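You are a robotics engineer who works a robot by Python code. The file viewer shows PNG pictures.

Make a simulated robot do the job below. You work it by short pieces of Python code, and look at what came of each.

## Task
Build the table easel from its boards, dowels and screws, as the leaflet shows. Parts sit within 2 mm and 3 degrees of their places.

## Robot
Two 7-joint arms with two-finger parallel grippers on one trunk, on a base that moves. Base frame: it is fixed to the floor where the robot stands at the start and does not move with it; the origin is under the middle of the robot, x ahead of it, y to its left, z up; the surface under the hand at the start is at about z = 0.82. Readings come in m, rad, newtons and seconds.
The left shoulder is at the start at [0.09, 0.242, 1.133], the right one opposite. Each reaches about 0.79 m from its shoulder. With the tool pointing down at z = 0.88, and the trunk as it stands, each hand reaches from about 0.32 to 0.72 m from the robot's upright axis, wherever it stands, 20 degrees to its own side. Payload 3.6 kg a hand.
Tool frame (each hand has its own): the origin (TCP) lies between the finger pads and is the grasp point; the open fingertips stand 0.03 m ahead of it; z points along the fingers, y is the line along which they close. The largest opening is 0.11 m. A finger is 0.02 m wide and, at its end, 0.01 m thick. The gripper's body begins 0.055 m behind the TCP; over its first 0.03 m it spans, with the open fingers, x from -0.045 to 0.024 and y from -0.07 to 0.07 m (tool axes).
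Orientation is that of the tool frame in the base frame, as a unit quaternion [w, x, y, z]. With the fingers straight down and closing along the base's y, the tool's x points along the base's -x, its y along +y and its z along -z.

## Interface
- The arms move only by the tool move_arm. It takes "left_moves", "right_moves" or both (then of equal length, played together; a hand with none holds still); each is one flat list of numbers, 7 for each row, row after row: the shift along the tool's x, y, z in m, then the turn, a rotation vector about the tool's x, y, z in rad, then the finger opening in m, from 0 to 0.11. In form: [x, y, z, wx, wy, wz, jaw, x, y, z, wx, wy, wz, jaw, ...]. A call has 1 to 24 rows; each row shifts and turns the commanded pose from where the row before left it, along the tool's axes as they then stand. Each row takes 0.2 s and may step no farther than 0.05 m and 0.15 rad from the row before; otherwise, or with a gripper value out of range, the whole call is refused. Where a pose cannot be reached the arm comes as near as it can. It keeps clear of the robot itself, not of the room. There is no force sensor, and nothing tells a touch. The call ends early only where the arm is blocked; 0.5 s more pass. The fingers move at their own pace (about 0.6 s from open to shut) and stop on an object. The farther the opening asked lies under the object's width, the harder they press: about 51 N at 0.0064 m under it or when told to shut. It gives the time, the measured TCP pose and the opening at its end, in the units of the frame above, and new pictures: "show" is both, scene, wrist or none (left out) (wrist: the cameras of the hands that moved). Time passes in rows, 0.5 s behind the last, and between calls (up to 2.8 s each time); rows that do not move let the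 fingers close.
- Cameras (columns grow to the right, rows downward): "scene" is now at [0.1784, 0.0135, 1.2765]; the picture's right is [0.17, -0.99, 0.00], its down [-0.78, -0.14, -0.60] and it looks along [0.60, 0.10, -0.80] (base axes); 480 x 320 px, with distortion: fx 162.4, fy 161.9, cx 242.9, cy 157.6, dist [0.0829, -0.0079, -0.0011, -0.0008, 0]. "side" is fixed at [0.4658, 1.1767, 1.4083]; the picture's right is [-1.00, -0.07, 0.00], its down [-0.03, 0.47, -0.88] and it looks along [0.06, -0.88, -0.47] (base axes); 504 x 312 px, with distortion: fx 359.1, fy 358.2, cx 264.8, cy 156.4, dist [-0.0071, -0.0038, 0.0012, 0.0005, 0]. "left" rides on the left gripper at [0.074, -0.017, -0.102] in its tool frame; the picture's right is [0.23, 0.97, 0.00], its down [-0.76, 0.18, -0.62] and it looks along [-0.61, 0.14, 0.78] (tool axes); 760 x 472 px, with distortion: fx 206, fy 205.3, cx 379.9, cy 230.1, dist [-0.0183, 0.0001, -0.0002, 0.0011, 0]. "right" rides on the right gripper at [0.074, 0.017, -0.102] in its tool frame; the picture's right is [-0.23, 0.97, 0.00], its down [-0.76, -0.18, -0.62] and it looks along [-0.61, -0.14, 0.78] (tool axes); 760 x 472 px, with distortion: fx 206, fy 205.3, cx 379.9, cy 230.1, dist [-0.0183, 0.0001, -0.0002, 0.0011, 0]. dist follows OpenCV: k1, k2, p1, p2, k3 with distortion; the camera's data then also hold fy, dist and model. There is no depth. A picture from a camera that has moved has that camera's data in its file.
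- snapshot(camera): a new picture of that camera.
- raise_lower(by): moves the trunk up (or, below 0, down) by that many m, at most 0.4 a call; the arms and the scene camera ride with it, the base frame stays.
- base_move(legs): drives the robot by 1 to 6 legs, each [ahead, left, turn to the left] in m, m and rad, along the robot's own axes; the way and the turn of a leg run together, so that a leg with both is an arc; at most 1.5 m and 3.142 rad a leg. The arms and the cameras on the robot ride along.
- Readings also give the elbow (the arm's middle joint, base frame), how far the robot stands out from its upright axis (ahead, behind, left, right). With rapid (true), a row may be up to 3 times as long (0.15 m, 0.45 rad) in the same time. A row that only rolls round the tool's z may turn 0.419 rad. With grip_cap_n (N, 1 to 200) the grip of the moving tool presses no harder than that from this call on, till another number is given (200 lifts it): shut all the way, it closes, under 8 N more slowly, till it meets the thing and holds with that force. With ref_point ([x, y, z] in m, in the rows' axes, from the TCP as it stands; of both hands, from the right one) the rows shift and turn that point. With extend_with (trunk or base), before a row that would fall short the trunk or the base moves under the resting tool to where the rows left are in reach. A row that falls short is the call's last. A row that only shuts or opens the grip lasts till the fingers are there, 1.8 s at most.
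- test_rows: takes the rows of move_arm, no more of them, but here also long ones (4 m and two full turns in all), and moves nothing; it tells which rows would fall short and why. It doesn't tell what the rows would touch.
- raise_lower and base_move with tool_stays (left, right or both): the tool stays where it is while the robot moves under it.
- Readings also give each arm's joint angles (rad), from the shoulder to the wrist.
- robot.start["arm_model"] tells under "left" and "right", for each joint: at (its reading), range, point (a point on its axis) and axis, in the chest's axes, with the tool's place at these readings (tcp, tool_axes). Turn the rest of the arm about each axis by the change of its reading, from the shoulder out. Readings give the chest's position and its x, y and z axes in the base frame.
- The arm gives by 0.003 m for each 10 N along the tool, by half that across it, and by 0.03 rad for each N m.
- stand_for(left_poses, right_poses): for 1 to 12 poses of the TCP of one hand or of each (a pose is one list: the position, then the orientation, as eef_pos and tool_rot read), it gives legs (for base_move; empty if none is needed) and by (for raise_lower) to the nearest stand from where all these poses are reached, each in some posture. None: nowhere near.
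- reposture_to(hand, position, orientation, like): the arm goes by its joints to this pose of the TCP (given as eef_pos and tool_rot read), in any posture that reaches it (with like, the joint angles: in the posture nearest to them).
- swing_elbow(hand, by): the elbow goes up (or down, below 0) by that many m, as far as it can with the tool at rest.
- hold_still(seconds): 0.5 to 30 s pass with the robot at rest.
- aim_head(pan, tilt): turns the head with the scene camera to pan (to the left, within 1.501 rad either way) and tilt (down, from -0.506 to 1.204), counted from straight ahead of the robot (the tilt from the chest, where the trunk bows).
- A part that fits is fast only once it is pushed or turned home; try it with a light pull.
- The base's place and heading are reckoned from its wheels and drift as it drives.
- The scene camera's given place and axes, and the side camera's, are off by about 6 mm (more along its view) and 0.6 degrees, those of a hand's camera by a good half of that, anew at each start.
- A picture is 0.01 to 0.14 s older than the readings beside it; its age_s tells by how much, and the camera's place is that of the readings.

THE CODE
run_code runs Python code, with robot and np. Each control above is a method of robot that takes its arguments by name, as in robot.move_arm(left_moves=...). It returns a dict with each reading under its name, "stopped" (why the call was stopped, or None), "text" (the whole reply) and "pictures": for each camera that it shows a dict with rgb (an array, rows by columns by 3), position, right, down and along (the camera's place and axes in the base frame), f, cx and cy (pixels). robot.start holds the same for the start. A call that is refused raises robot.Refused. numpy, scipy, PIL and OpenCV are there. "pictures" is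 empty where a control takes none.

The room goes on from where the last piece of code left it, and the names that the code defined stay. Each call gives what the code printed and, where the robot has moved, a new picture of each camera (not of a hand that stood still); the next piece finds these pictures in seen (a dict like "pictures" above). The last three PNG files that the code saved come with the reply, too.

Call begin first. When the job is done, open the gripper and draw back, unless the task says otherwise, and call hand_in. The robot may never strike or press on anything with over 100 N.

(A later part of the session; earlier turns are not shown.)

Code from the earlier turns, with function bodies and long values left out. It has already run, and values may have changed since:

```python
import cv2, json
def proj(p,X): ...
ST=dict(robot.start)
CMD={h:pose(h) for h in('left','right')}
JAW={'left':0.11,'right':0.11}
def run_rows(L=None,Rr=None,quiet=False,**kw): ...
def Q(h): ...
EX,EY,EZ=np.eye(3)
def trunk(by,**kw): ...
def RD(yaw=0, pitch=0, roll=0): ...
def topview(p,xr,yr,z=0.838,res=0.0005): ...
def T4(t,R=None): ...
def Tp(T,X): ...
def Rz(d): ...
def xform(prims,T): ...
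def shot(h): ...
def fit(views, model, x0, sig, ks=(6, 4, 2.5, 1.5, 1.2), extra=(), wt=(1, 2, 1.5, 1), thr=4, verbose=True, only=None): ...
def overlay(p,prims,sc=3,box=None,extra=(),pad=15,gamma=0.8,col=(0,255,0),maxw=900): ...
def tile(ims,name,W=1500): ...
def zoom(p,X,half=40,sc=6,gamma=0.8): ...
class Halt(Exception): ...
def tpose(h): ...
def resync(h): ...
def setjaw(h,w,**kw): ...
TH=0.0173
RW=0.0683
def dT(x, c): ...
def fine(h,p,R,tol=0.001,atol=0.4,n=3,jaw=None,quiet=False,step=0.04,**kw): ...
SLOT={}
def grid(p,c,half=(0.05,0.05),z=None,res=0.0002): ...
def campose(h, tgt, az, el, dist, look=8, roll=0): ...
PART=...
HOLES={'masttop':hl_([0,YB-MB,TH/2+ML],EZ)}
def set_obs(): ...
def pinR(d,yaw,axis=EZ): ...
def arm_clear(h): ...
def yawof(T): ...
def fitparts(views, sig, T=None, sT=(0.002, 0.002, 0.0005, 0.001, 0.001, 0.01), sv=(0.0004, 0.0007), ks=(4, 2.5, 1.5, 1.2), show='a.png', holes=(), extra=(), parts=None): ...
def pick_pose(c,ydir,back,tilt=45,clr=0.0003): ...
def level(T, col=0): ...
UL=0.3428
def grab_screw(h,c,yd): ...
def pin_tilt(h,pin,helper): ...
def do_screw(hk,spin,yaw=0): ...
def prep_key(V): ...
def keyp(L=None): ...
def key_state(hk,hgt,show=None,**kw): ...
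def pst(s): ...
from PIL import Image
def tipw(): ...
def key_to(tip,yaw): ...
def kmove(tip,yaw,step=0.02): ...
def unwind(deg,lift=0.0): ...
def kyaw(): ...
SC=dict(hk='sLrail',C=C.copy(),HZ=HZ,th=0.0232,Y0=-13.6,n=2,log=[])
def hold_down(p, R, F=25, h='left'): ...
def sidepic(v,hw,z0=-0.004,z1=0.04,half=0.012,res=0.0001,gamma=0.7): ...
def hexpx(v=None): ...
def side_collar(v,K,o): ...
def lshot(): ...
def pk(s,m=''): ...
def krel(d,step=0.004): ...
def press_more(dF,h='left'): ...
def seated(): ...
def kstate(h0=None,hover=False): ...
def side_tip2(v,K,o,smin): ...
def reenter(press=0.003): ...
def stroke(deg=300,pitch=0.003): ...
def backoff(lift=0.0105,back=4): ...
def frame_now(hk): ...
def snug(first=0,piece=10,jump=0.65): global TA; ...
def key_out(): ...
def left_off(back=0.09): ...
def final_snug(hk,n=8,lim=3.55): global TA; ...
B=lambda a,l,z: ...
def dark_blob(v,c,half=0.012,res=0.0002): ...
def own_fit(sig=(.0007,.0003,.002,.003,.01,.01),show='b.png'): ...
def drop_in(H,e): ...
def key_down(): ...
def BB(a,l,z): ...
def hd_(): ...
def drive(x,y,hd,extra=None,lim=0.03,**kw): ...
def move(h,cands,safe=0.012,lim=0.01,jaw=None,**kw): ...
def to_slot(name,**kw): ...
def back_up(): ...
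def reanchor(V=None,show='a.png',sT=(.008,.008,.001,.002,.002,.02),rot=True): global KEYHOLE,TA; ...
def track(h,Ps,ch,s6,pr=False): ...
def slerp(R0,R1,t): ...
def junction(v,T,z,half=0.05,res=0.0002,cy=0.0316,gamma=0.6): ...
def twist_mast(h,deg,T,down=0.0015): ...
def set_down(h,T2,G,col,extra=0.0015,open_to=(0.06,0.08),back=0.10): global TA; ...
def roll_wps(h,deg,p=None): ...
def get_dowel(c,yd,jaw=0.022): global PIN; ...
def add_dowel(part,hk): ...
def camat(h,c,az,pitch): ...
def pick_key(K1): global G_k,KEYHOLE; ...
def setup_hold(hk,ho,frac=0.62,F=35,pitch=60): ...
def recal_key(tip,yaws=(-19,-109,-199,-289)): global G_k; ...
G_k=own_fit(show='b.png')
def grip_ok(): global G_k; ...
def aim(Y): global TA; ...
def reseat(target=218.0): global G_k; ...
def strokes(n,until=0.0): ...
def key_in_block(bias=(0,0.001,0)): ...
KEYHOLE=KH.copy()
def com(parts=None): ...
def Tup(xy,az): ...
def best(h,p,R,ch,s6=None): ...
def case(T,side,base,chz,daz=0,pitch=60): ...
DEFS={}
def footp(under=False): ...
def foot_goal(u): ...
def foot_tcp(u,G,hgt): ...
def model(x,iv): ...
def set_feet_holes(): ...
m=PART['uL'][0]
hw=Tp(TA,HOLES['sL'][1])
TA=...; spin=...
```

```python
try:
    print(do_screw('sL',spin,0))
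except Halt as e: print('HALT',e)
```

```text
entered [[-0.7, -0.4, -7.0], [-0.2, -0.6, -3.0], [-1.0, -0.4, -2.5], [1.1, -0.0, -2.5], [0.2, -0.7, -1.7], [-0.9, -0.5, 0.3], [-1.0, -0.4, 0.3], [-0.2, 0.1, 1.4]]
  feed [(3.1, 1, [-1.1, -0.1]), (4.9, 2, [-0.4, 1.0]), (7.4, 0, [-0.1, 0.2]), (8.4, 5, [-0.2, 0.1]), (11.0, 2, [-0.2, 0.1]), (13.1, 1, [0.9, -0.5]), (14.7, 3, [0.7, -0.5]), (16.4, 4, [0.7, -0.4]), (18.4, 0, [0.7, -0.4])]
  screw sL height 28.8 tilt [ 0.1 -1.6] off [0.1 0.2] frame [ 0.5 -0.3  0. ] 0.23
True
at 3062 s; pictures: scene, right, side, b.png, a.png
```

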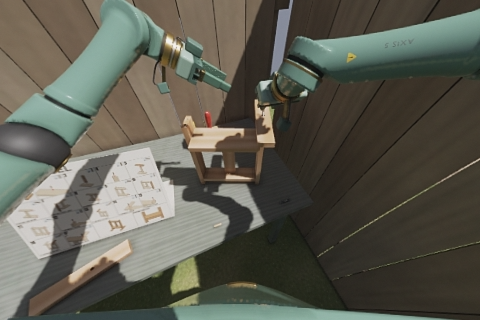

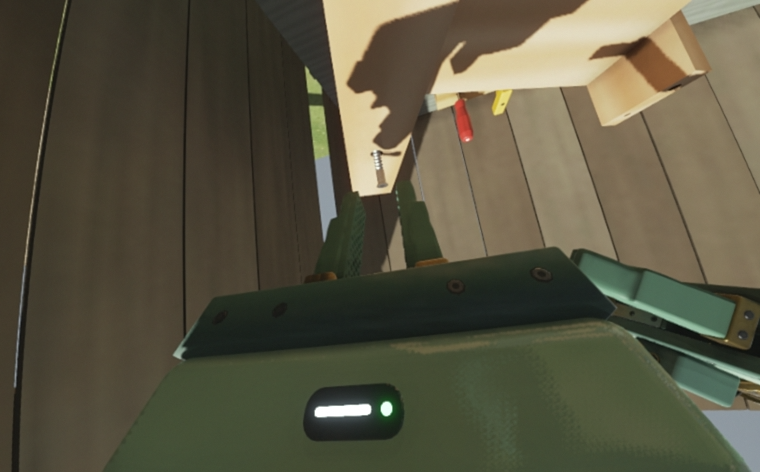

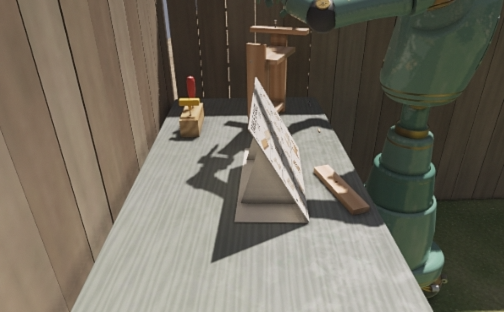

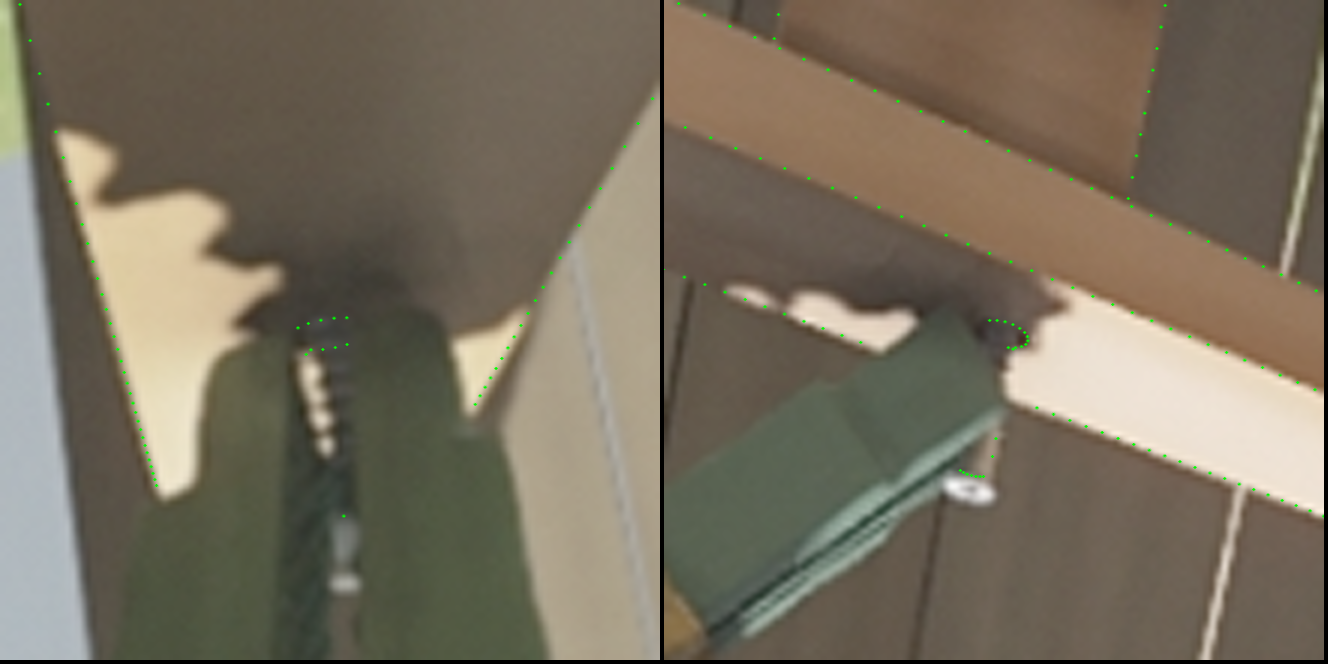

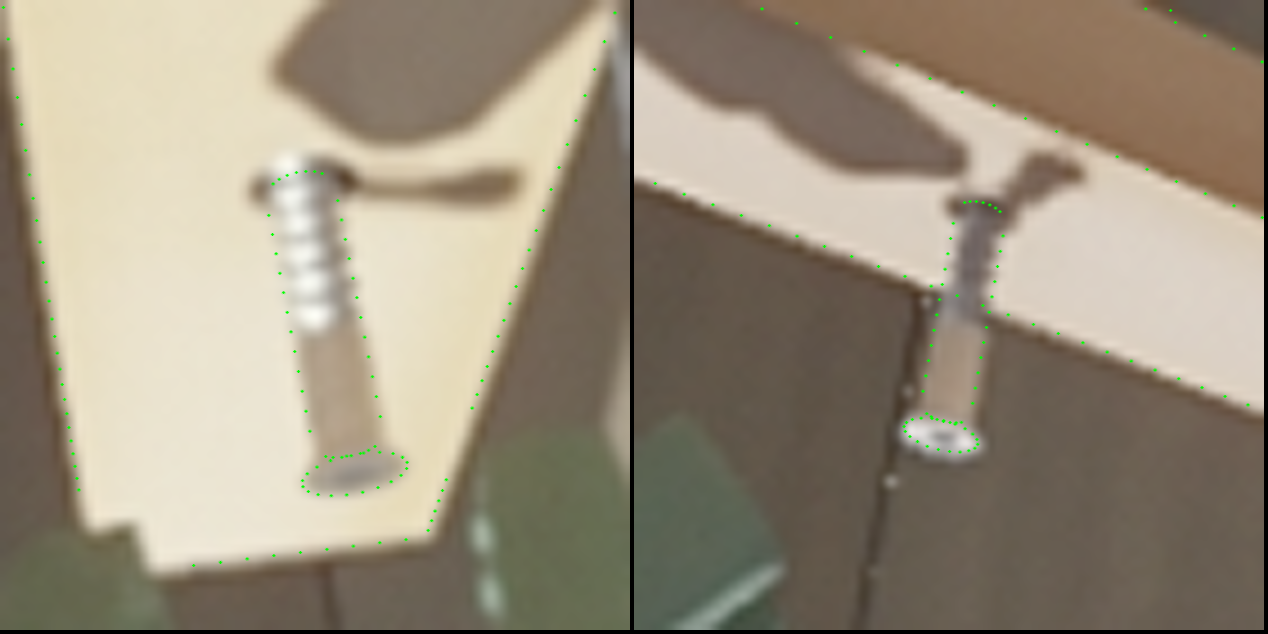

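```python
def to_block(stand=(0.10,-0.012,46)):
    move('right',[[(CMD['right'][0]+[-0.02,0,0.08],None),(BB(0.47,-0.2,1.35),RD(hd_()-60,0))]],jaw=0.095);resync('right')
    move('left',[[(CMD['left'][0]+[0,0.02,0.06],None),(BB(0.47,0.10,1.37),RD(hd_()-35,50))]]);resync('left')
    drive(*stand)
try:
    to_block()
    move('right',[[(np.array([0.72,0.02,1.33]),RD(-60,0)),(np.array([0.81,-0.05,1.30]),RD(-82,0))]]);resync('right')
    trunk(1.31-ST['chest position'][2]);resync('left');resync('right')
    move('right',[[(np.r_[KEYHOLE[:2]+[-0.01,0.01],1.18],RD(-82,0)),(np.r_[KEYHOLE[:2],1.04],RD(-82,0))]]);resync('right')
    v=shot('right');prep_key([v]);K0=T4(np.r_[KEYHOLE[:2],0.9553],Rz(8))
    x=fit([v],lambda x,iv:xform(keyp(),dT(x,K0[:3,3])@K0),np.zeros(6),[.006,.006,.0003,.003,.003,.05],ks=(10,6,3,1.5));K1=dT(x,K0[:3,3])@K0;print((x*1000).round(1),K1[:3,3],yawof(K1))
    Image.fromarray(overlay(v,xform(keyp(),K1),sc=6,box=(310,100,450,200))).save('a.png')
except Halt as e: print('HALT',e)
```

```text
ok, clearance 0.06
right at [ 0.4005 -0.4858  1.349 ] [ 2.196  0.627 -1.854  1.534 -1.796  2.046 -1.913] elb [0.1535, -0.6308, 1.4998] clear 0.137 fenceR w 0.0953
ok, clearance 0.139
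left at [ 0.4733 -0.1962  1.3716] [ 1.6    0.738 -1.079  2.093  1.702 -1.602  1.208] elb [0.3646, 0.1737, 1.3699] clear 0.281 leaflet w 0.0598
  drive clearance 0.110 sL
base [0.1035, -0.0095, 0.792] None {}
ok, clearance 0.167
right at [ 0.8076 -0.0505  1.2995] [ 2.22   1.075 -2.1    1.133 -2.054  2.115 -1.641] elb [0.5894, -0.2337, 1.4466] clear 0.198 asm w 0.0953
chest [0.1169, 0.0062, 1.3114] [-0.423, 0.34] None {}
ok, clearance 0.055
right at [ 0.8557 -0.0941  1.0387] [ 1.604  1.131 -1.859  0.949 -1.861  1.56  -1.581] elb [0.6044, -0.2284, 1.2991] clear 0.086 asm w 0.0953
 fit: pts [(60, 111)] med px 0.56
[  2.1  -0.7  -0.   -0.5  -1.3 117. ] [ 0.8585 -0.0939  0.9553] 14.70106512188325
at 3081 s; pictures: scene, right, left, side, a.png
```

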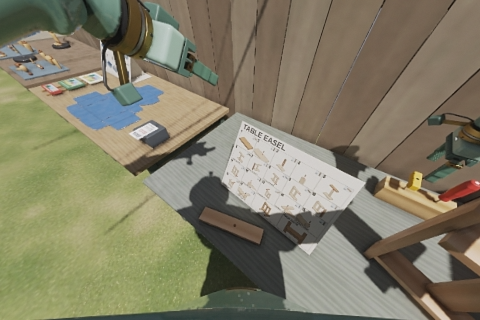

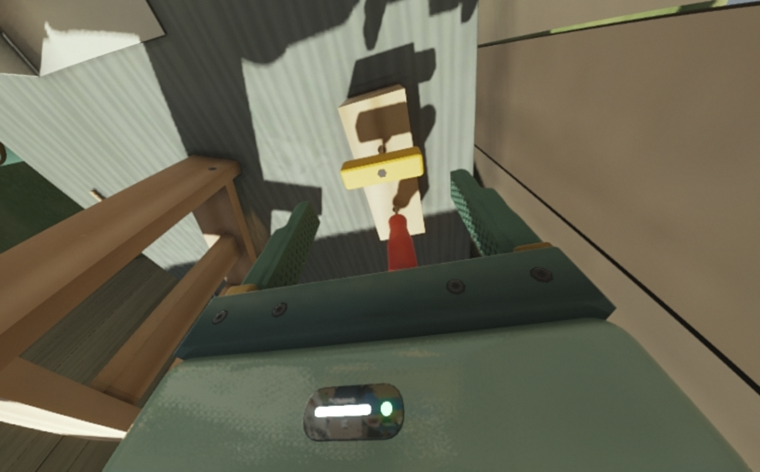

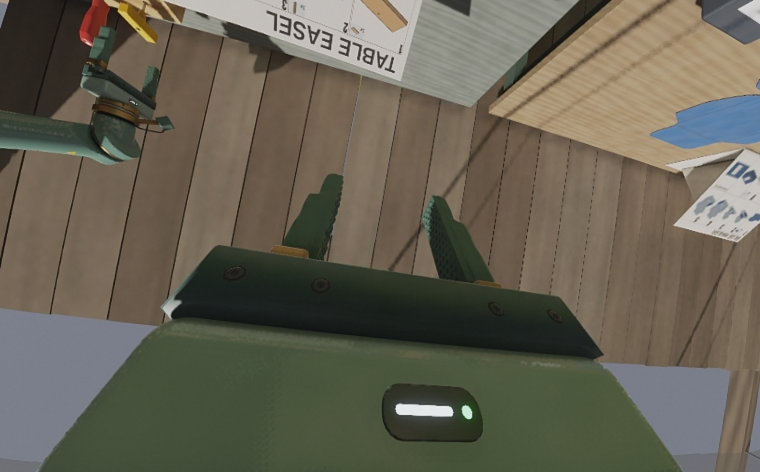

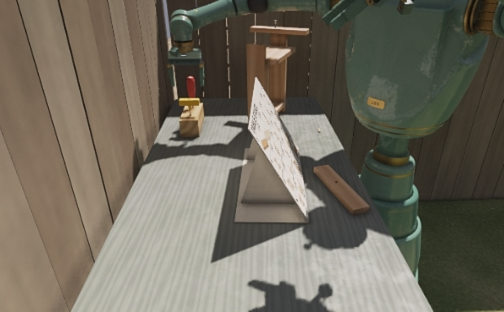

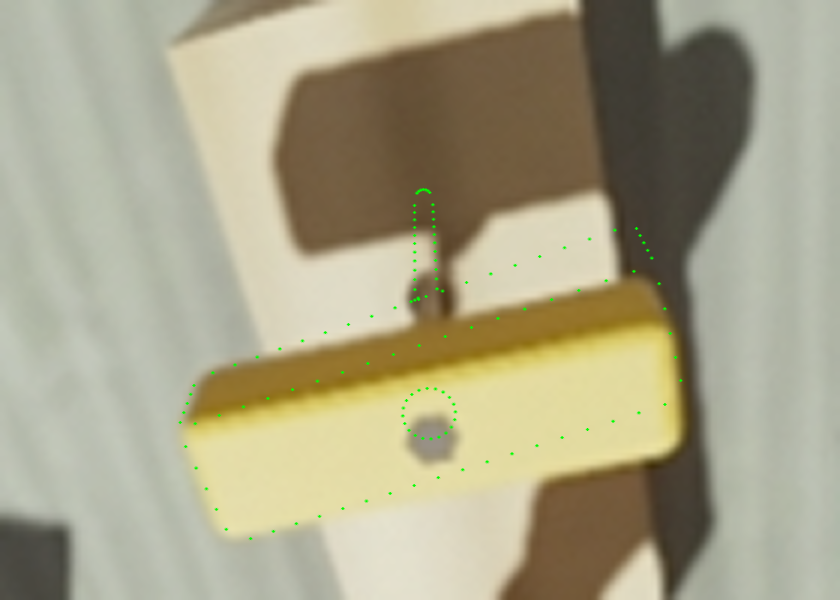

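```python
def find_key(c):
    v=shot('right');prep_key([v]);res=[]
    for dy in(-0.008,-0.004,0,0.004,0.008):
        for dx in(-0.004,0.004):
            K0=T4(np.r_[c[0]+dx,c[1]+dy,0.9553],Rz(8))
            a=topview(v,(K0[0,3]-0.002,K0[0,3]+0.002),(K0[1,3]-0.002,K0[1,3]+0.002),0.9553,0.0005).astype(float)
    a=topview(v,(c[0]-0.014,c[0]+0.014),(c[1]-0.014,c[1]+0.014),0.9553,0.0002).astype(float);y=((a[...,0]+a[...,1])/2-a[...,2])/(a.mean(2)+10);m=(y<0.08).astype(np.uint8)
    n,lab,st,ce=cv2.connectedComponentsWithStats(m);k=[i for i in range(1,n) if 400<st[i,4]<1500 and abs(st[i,2]-st[i,3])<10];k=min(k,key=lambda i:np.linalg.norm(ce[i]-70))
    K0=T4([c[0]+0.014-ce[k][1]*0.0002,c[1]+0.014-ce[k][0]*0.0002,0.9553],Rz(8))
    x=fit([v],lambda x,iv:xform(keyp(),dT(x,K0[:3,3])@K0),np.zeros(6),[.001,.001,.0003,.003,.003,.03],ks=(3,2,1.5));K1=dT(x,K0[:3,3])@K0;print((x*1000).round(1),K1[:3,3],yawof(K1))
    Image.fromarray(overlay(v,xform(keyp(),K1),sc=6,box=(310,100,450,200))).save('a.png');return K1,x
K1,x=find_key(KEYHOLE)
if np.abs(x[:2]).max()<0.0015 and abs(yawof(K1)-8)<3:
    try: pick_key(K1);print(hexpx(),arm_clear('right'))
    except Halt as e: print('HALT',e)
```

```text
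Traceback (most recent call last):
  File "code389", line 12, in <module>
    K1,x=find_key(KEYHOLE)
         ~~~~~~~~^^^^^^^^^
  File "code389", line 8, in find_key
    n,lab,st,ce=cv2.connectedComponentsWithStats(m);k=[i for i in range(1,n) if 400<st[i,4]<1500 and abs(st[i,2]-st[i,3])<10];k=min(k,key=lambda i:np.linalg.norm(ce[i]-70))
                                                                                                                                ~~~^^^^^^^^^^^^^^^^^^^^^^^^^^^^^^^^^^^^^^^^^
ValueError: min() iterable argument is empty
at 3081 s; pictures: none, as the robot has not moved
```

```python
def find_key(c):
    v=shot('right');prep_key([v])
    a=topview(v,(c[0]-0.014,c[0]+0.014),(c[1]-0.014,c[1]+0.014),0.9553,0.0002).astype(float);y=((a[...,0]+a[...,1])/2-a[...,2])/(a.mean(2)+10);m=(y<0.6*np.median(y)).astype(np.uint8)
    n,lab,st,ce=cv2.connectedComponentsWithStats(m);print(st[:,2:].tolist());k=[i for i in range(1,n) if 300<st[i,4]<2000 and abs(st[i,2]-st[i,3])<12];k=min(k,key=lambda i:np.linalg.norm(ce[i]-70))
    K0=T4([c[0]+0.014-ce[k][1]*0.0002,c[1]+0.014-ce[k][0]*0.0002,0.9553],Rz(8))
    x=fit([v],lambda x,iv:xform(keyp(),dT(x,K0[:3,3])@K0),np.zeros(6),[.001,.001,.0003,.003,.003,.03],ks=(3,2,1.5));K1=dT(x,K0[:3,3])@K0;print((x*1000).round(1),K1[:3,3],yawof(K1))
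    Image.fromarray(overlay(v,xform(keyp(),K1),sc=6,box=(310,100,450,200))).save('a.png');return K1,x
K1,x=find_key(KEYHOLE)
if np.abs(x[:2]).max()<0.0015 and abs(yawof(K1)-8)<3:
    try: pick_key(K1);print(hexpx(),arm_clear('right'))
    except Halt as e: print('HALT',e)
```

```text
[[140, 141, 18639], [25, 24, 472], [14, 72, 629]]
 fit: pts [(105, 115)] med px 0.15
[ 0.1  0.3  0.   1.7  1.1 -6.8] [ 0.8588 -0.0978  0.9553] 7.608904206383314
  near {'tools': (0.006, 'hand', [0.86, -0.1, 0.99])}
right fine err [ 0.6 -2.2  0.4] 0.13 deg iters 1
 fit: pts [(100, 115)] med px 0.34
[-0.5 -0.6  0.1  1.8  0.9 -0.8] 7.561329843733874
width 0.0752 (array([ 1.8, -2.1, -0.3]), array([ 0.07,  0.25, -0.13]))
  key fit [-1.1 -0.1  0.2  9.7 -2.  -4.8] tip [ -1.3  -1.2 129.4] top [-1.   0.1  1.2] hex [379.8286 224.6857]
0.0752
[379.8986 224.7101] (0.10037590222587568, 'asm')
at 3090 s; pictures: scene, right, side, a.png, b.png
```

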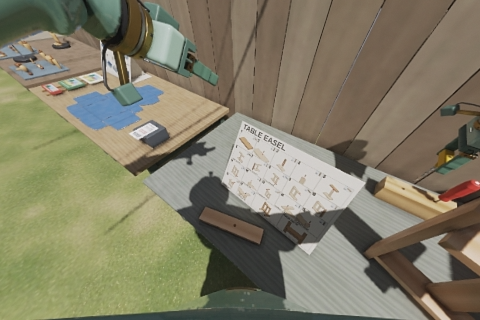

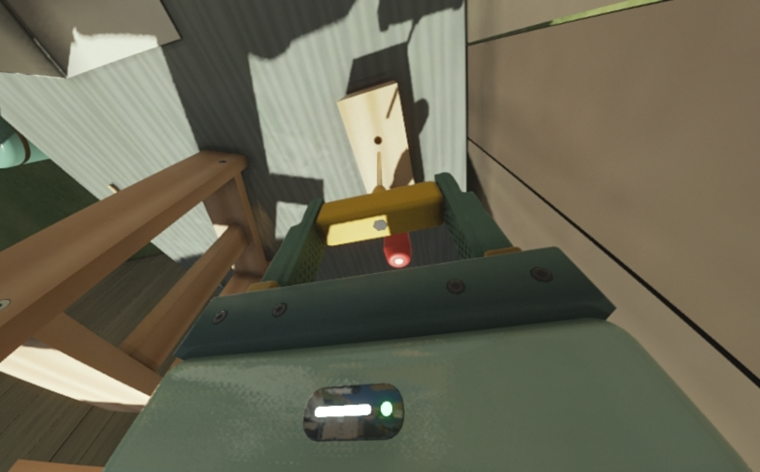

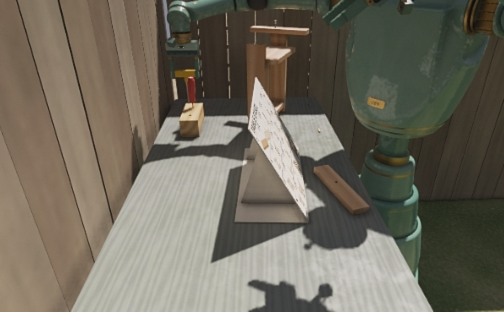

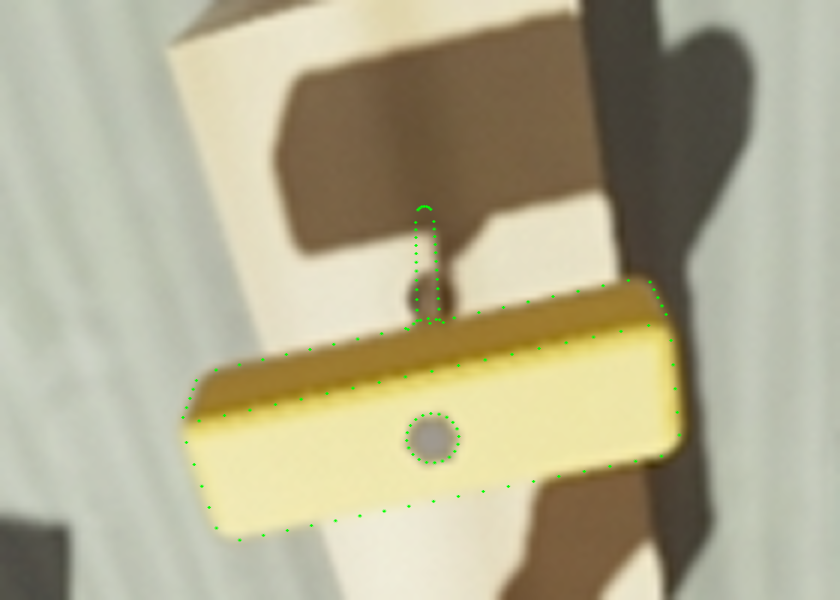

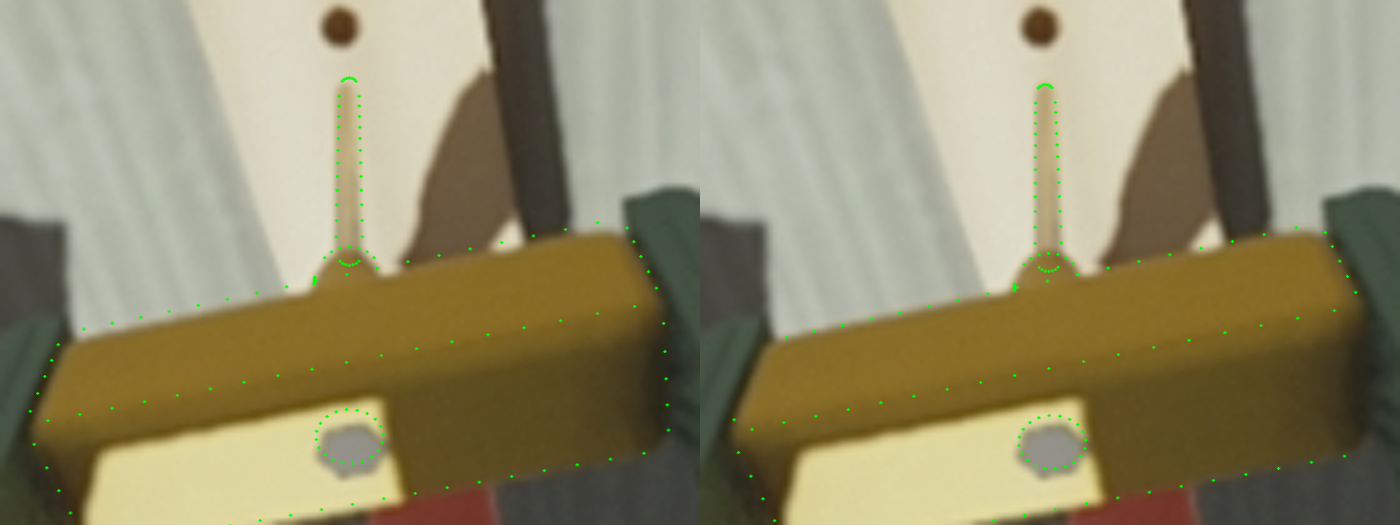

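```python
try:
    move('right',[[(CMD['right'][0]+[-0.01,0.01,0.13],None)]]);resync('right')
    trunk(0.16);resync('left');resync('right')
    move('right',[[key_to([0.80,-0.04,1.29],-82),key_to(BB(0.47,-0.25,1.29),-82)]]);resync('right')
except Halt as e: print('HALT',e)
for b_ in((0.112,-0.166,6),(0.08,-0.17,-5),(0.09,-0.2,0),(0.06,-0.17,-14)):
    for daz in(-25,-35): print(b_,daz,case(TA,-1,b_,1.47,daz))
```

```text
ok, clearance 0.088
right at [ 0.8495 -0.0896  1.1986] [ 2.019  1.138 -1.925  0.997 -2.119  2.04  -1.758] elb [0.5981, -0.2342, 1.36] clear 0.150 asm w 0.0752
chest [0.105, -0.0065, 1.4685] [-0.583, 0.18] None {}
ok, clearance 0.162
right at [0.6083 0.1502 1.4208] [ 1.939  0.764 -1.639  1.574 -2.082  2.173 -0.853] elb [0.591, -0.1346, 1.5536] clear 0.299 asm w 0.0752
(0.112, -0.166, 6) -25 ('mL 0.64 mR 0.61 reachL 0.403 reachR 0.397 gap 0.191', array([ 0.4,  0.3, -0.7,  1.9,  0.8, -1.1,  0.3]), array([ 1.9,  0.9, -1.9,  1.9, -1.9,  1.8,  0.1]))
(0.112, -0.166, 6) -35 ('mL 0.71 mR 0.61 reachL 0.419 reachR 0.397 gap 0.194', array([ 0.5,  0.4, -0.8,  1.8,  1. , -0.9,  0.1]), array([ 1.9,  0.9, -1.9,  1.9, -1.9,  1.8,  0.1]))
(0.08, -0.17, -5) -25 ('mL 0.58 mR 0.82 reachL 0.390 reachR 0.475 gap 0.191', array([ 0.2,  0.2, -0.3,  1.9,  0.8, -1.2,  0.1]), array([ 1.7,  0.6, -1.7,  1.5, -2. ,  1.9, -0.1]))
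(0.08, -0.17, -5) -35 ('mL 0.65 mR 0.82 reachL 0.405 reachR 0.475 gap 0.194', array([ 0.3,  0.4, -0.4,  1.9,  1.1, -1.1, -0. ]), array([ 1.7,  0.6, -1.7,  1.5, -2. ,  1.9, -0.1]))
(0.09, -0.2, 0) -25 ('mL 0.60 mR 0.84 reachL 0.395 reachR 0.447 gap 0.191', array([ 0.3,  0.3, -0.4,  1.9,  0.9, -1.1,  0.2]), array([ 1.8,  0.7, -1.7,  1.7, -2. ,  1.9,  0.1]))
(0.09, -0.2, 0) -35 ('mL 0.68 mR 0.84 reachL 0.412 reachR 0.447 gap 0.194', array([ 0.3,  0.3, -0.4,  1.8,  1.2, -1.1, -0.1]), array([ 1.8,  0.7, -1.7,  1.7, -2. ,  1.9,  0.1]))
(0.06, -0.17, -14) -25 ('mL 0.51 mR 0.67 reachL 0.373 reachR 0.533 gap 0.191', array([ 0.1,  0.2, -0.1,  2. ,  0.8, -1.3,  0.1]), array([ 1.7,  0.3, -1.6,  1.2, -2.2,  2. , -0.3]))
(0.06, -0.17, -14) -35 ('mL 0.58 mR 0.67 reachL 0.389 reachR 0.533 gap 0.194', array([ 0.1,  0.2, -0. ,  1.9,  1.1, -1.3, -0.1]), array([ 1.7,  0.3, -1.6,  1.2, -2.2,  2. , -0.3]))
at 3099 s; pictures: scene, right, left, side
```

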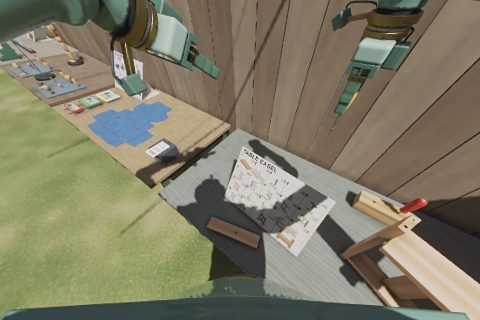

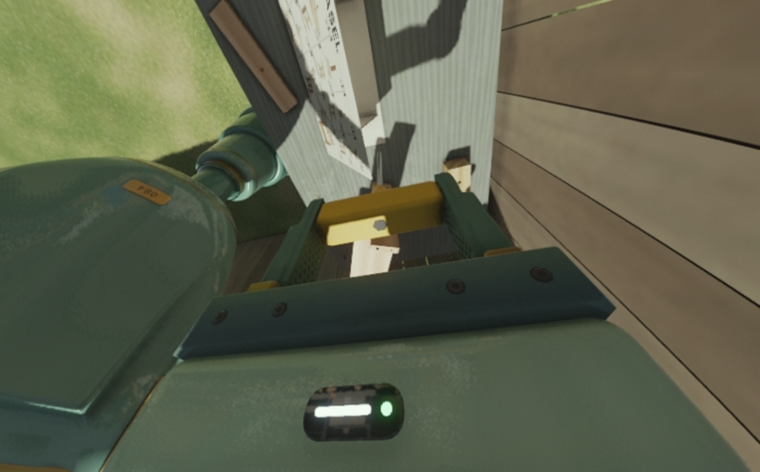

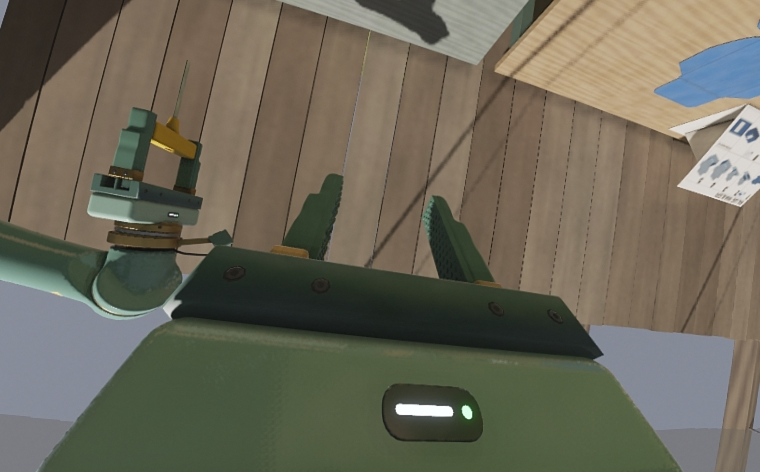

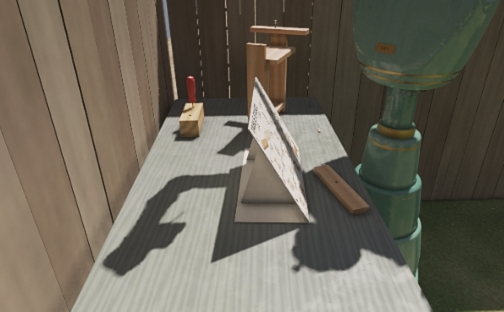

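```python
try:
    drive(0.10,-0.17,4,extra=tipw()[None])
    hw=Tp(TA,HOLES['sL'][1])
    move('right',[[key_to(hw+[0,0,0.085],-50),key_to(hw+[0,0,0.075],-19)]]);resync('right')
    cH=Tp(TA,PART['uR'][0][1][:3,3]-EZ*UL/2);az=np.degrees(np.arctan2(TA[1,1],TA[0,1]));RH=RD(az-25,56);pH=cH-RH@np.array([0.008,0,0.03]);print(cH,pH)
    move('left',[[(pH+[-0.02,0.02,0.14],RH),(pH+[-0.01,0.01,0.06],RH)]],jaw=0.0);resync('left')
    reanchor()
except Halt as e: print('HALT',e)
```

```text
drive clearance 0.086 sL
base [0.1003, -0.1714, 0.071] None {}
ok, clearance 0.127
right at [ 0.5481 -0.3842  1.3847] [ 1.995  0.838 -1.787  1.775 -1.918  1.96  -2.461] elb [0.3663, -0.6071, 1.556] clear 0.132 fenceR w 0.0752
[ 0.597  -0.1259  1.1632] [ 0.5812 -0.113   1.1867]
ok, clearance 0.059
left at [ 0.5703 -0.1044  1.2459] [ 1.058  0.661 -1.337  2.011  0.827 -0.979  1.   ] elb [0.32, 0.2545, 1.345] clear 0.197 asm w 0.0001
 fit: pts [(280, 291), (210, 239)] med px 0.22
  frame [ 1.3  0.  -0.6] [ 0.06 -0.01  0.22] sd [0.3 0.3 0.3]
  shift [1.2 0.1 0. ] turn 0.22
at 3111 s; pictures: scene, right, left, side, a.png
```

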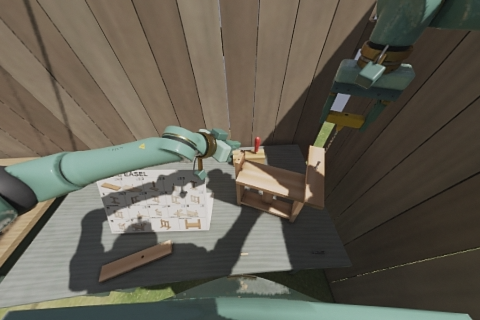

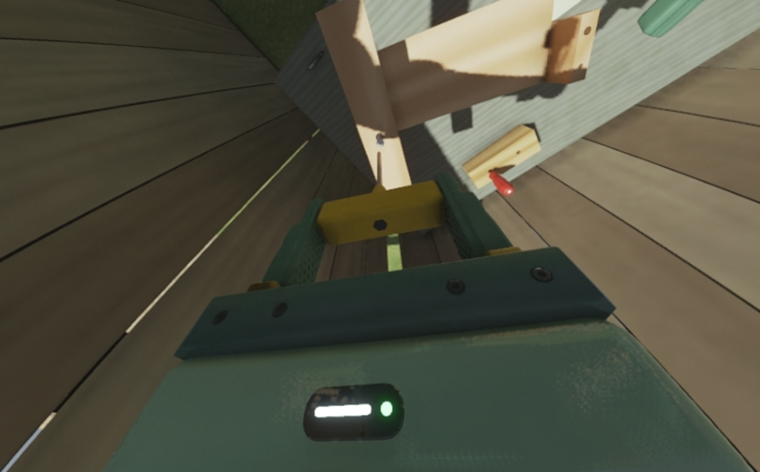

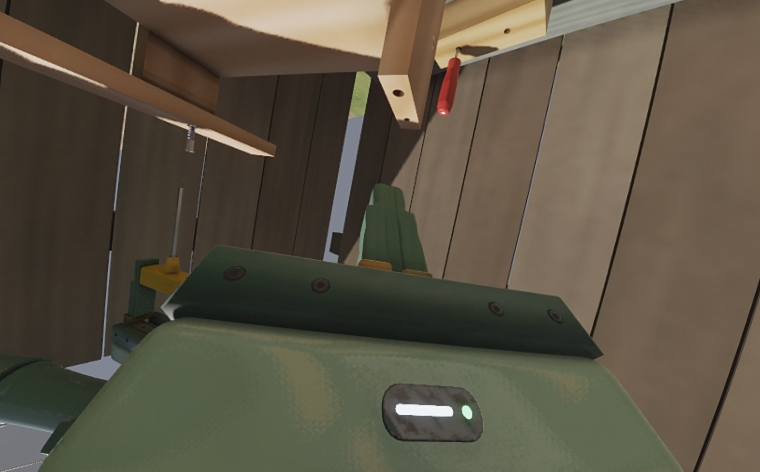

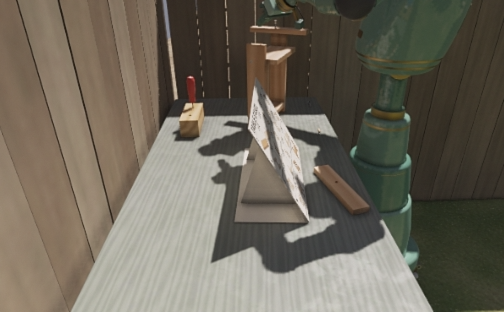

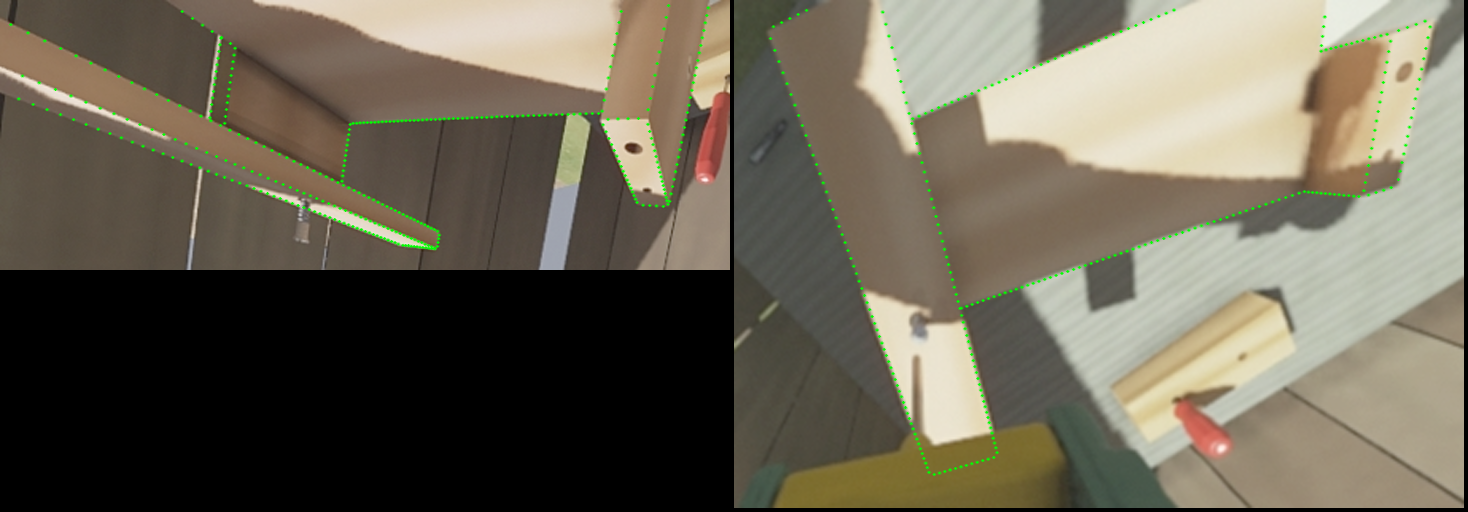

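```python
try:
    cH=Tp(TA,PART['uR'][0][1][:3,3]-EZ*UL/2);az=np.degrees(np.arctan2(TA[1,1],TA[0,1]));RH=RD(az-17,56);pH=cH-RH@np.array([0.008,0,0.03])
    fine('left',pH+[0,0,0.015],RH,n=2,tol=0.001,skip=('asm',),quiet=True,step=0.015);resync('left');print(((tpose('left')[0]-pH)*1000).round(1))
    hold_down(pH,RH,F=30)
    for i in range(3): lshot()
    V=[shot('right'),lshot()];prep_key(V);T=fitparts(V,{},sT=(.002,.002,.001,.01,.01,.01),sv=(0.0008,0.001))
    hw=Tp(TA,HOLES['sL'][1]);Image.fromarray(sidepic(V[1],hw,z1=0.19,res=0.00025,half=0.03)).save('b.png')
except Halt as e: print('HALT',e)
```

```text
[ 2.1 -0.4 16.3]
  hold: z above nominal -0.6 mm, lag [-2.3  1.   5.3] F~28
 fit: pts [(199, 228), (192, 209)] med px 0.21
  frame [-0.1  0.4 -0.5] [ 0.   -0.07  0.12] sd [0.6 0.6 0.5]
at 3115 s; pictures: scene, left, side, a.png, b.png
```

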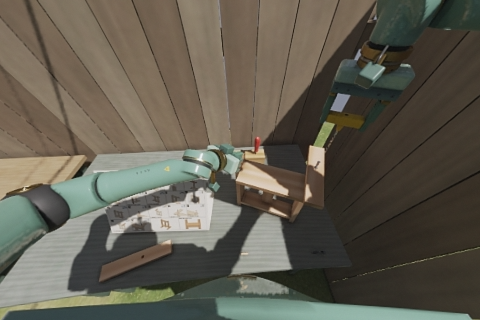

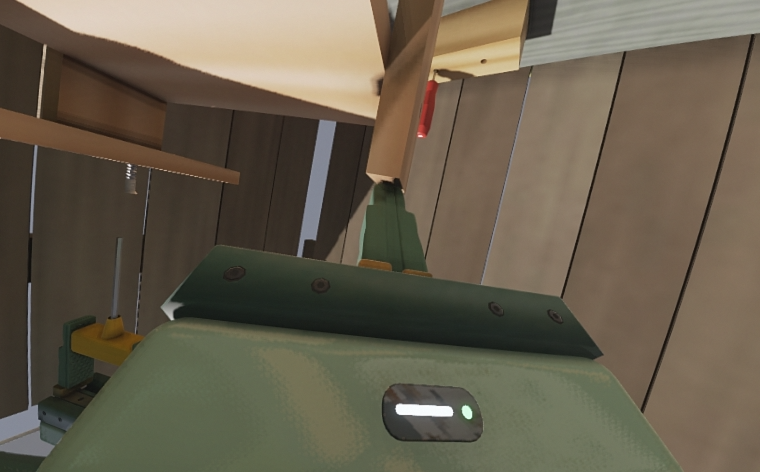

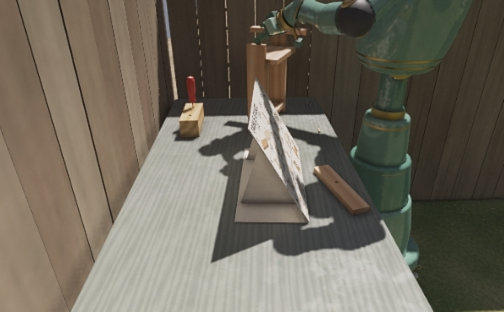

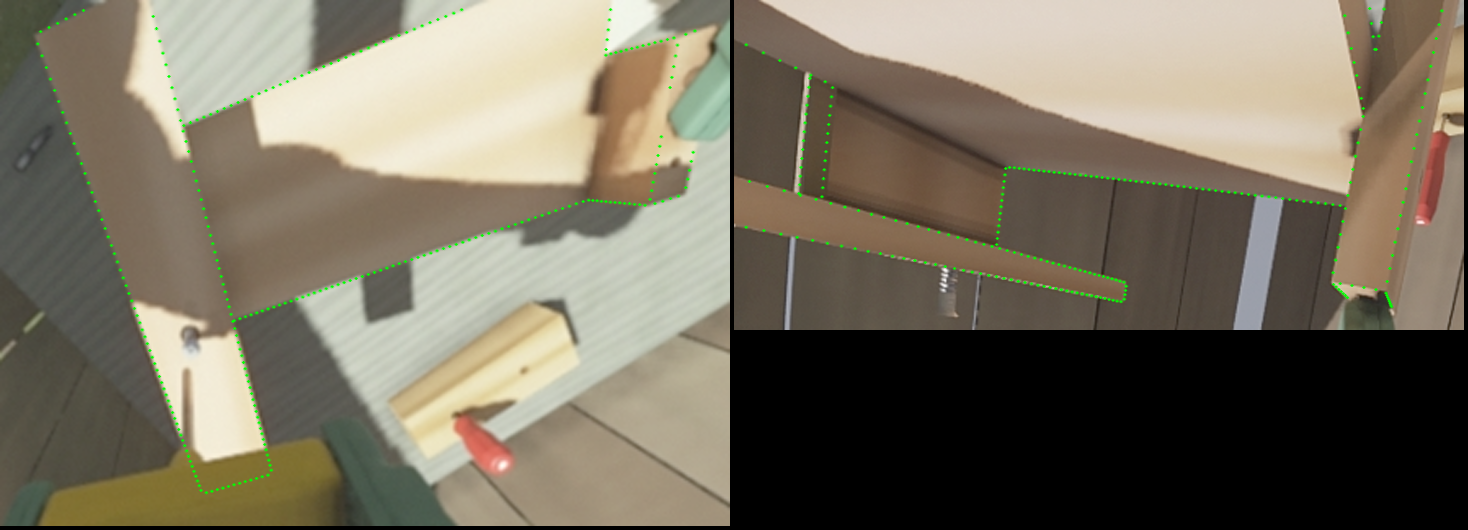

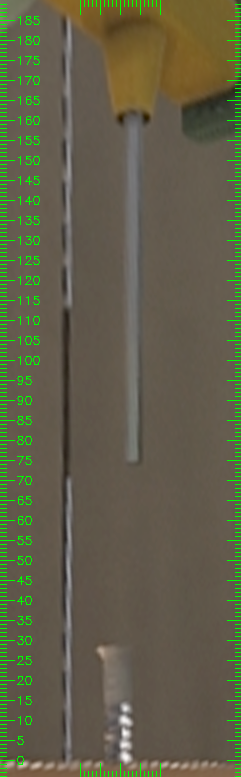

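```python
TA,y=frame_now('sL');hw=Tp(TA,HOLES['sL'][1]);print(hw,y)
kmove(hw+[0,0,0.048],-19);resync('right')
recal_key(hw+[0,0,0.048]);unwind(-4-kyaw());print(hexpx())
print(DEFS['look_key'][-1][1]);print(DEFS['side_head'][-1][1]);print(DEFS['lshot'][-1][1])
```

```text
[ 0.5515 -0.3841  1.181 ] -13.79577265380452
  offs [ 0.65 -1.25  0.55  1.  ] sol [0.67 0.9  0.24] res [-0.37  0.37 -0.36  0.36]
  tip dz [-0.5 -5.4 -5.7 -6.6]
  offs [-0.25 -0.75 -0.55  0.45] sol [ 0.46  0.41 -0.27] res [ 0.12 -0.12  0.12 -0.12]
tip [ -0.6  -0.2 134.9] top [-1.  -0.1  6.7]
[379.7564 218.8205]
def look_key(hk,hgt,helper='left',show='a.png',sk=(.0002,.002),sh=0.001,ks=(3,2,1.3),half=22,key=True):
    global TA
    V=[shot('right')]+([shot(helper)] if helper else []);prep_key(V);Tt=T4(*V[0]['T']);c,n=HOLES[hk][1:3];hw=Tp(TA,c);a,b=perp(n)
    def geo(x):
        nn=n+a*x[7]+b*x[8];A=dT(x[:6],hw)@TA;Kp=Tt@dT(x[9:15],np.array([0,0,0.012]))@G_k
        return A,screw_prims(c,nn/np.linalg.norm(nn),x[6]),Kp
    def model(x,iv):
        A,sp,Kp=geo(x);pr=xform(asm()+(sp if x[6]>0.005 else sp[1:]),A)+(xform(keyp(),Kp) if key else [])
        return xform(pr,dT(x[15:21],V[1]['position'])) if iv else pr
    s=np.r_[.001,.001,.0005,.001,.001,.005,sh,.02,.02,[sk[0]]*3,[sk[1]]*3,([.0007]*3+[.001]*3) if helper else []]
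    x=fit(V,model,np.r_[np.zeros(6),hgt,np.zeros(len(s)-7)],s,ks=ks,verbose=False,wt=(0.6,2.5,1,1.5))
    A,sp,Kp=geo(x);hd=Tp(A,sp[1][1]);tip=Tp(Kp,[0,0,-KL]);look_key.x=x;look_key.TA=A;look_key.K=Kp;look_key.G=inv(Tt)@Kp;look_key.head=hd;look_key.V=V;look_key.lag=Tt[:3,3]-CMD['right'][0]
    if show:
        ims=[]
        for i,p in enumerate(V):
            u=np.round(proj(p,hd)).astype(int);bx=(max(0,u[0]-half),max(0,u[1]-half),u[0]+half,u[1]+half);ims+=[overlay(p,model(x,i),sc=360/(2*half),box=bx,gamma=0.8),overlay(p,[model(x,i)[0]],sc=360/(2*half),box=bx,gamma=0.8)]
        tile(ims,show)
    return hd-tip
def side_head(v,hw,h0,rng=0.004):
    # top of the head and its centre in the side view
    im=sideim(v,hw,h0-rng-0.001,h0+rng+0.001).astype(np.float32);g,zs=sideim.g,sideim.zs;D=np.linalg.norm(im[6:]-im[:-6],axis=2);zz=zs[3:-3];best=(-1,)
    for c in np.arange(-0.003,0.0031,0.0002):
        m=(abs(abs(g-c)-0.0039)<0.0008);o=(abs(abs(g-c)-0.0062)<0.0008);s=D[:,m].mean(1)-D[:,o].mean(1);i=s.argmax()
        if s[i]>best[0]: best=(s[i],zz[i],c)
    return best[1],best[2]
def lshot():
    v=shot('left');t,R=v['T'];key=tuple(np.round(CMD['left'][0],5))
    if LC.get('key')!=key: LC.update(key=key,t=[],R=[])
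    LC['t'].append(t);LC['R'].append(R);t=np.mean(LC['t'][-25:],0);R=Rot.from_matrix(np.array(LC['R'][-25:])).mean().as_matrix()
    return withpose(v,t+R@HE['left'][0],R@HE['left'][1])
at 3126 s; pictures: scene, right, side, a.png
```

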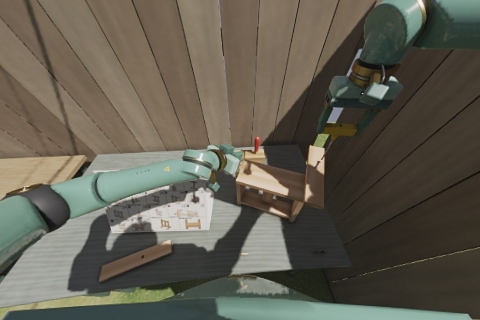

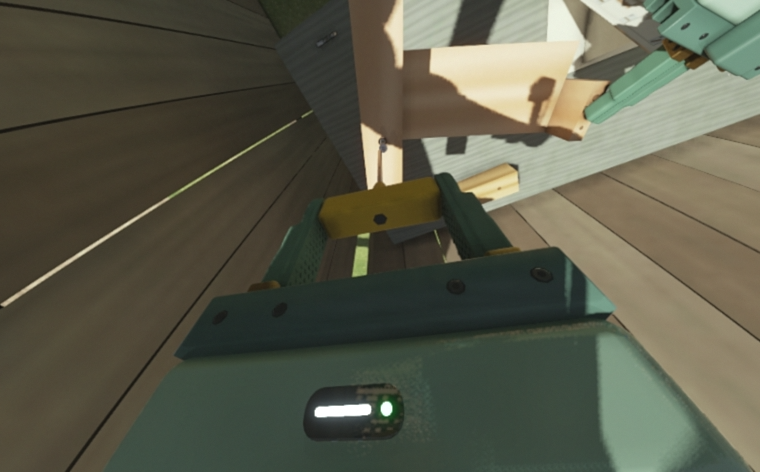

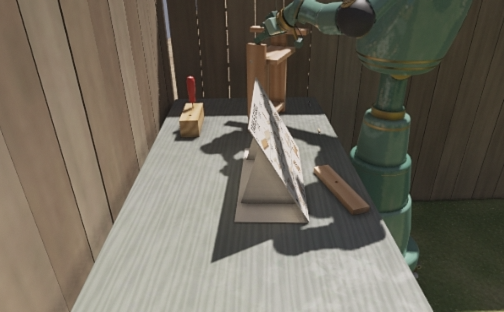

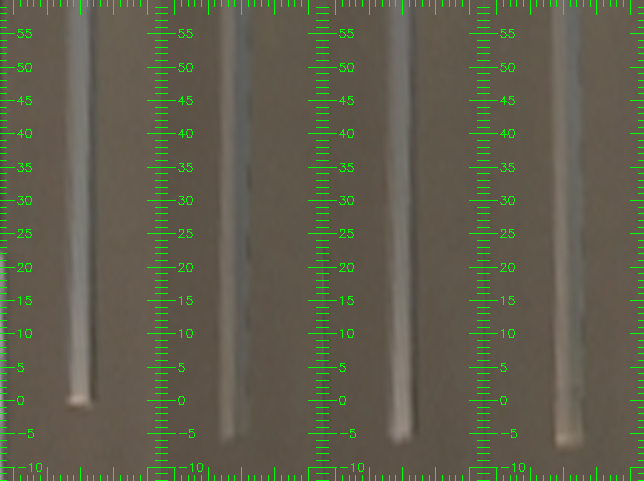

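```python
def unwind(deg,lift=0.0):
    n=int(np.ceil(abs(np.radians(deg))/0.225))
    if n==0: return
    r=run_rows(Rr=[[0,0,0,0,0,-np.radians(deg)/n,JAW['right']]]*n,quiet=True)
    if r['bad']: raise Halt('blocked')
def strokes(n,until=0.0):
    for i in range(n):
        if SC['hg']<until: break
        stroke()
        if G_k[2,3]>0.0095: reseat(SC['hex'][1]+(G_k[2,3]-0.002)/0.0012)
recal_key(hw+[0,0,0.048]);unwind(-4-kyaw());print(hexpx(),ST['right_width'])
hk='sL';TA,y=frame_now(hk);hw=Tp(TA,HOLES[hk][1])
SC.update(hk=hk,HZ=hw[2],C=hw[:2]+SC['off'],hg=0.029,ims=[],n=0,out=True,Y0=-4,b3=np.zeros(3),collar=True,zb=0,nz=0,hex=hexpx())
kmove(np.r_[SC['C'],SC['HZ']+0.029+0.006],-2)
k=kstate(hover=True);pk(k);print(k['tz'],k['u'])
s=key_state(hk,0.029,helper=None,show='b.png');pst(s)
Image.fromarray(sidepic(kstate.v,np.r_[SC['C'],SC['HZ']],z1=0.05)).save('c.png')
```

```text
offs [0.75 0.75 0.25 0.45] sol [ 0.12 -0.26  0.55] res [ 0.05 -0.05  0.05 -0.05]
  tip dz [-0.3 -1.1 -0.   0.7]
  offs [-0.15  0.75  1.05  0.8 ] sol [-0.48  0.36  0.61] res [ 0.16 -0.16  0.16 -0.16]
tip [ -0.4  -0.5 135.1] top [-1.7  0.6  6.9]
[379.641  218.8846] 0.0746
 head 28.9 c 0.6 depth -5.9 du 2.2 lag [ 1.2 -0.7 -0.8] twist -0.43
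0.03478894983912463 [-0.9644 -0.2643]
  tip h 34.3 head 28.7 off [1.7 0. ] lag [ 1.5  0.  -0.8] frame [ 552.1 -384. ] -13.85 w 0.0746
at 3140 s; pictures: scene, right, side, a.png, b.png, c.png
```

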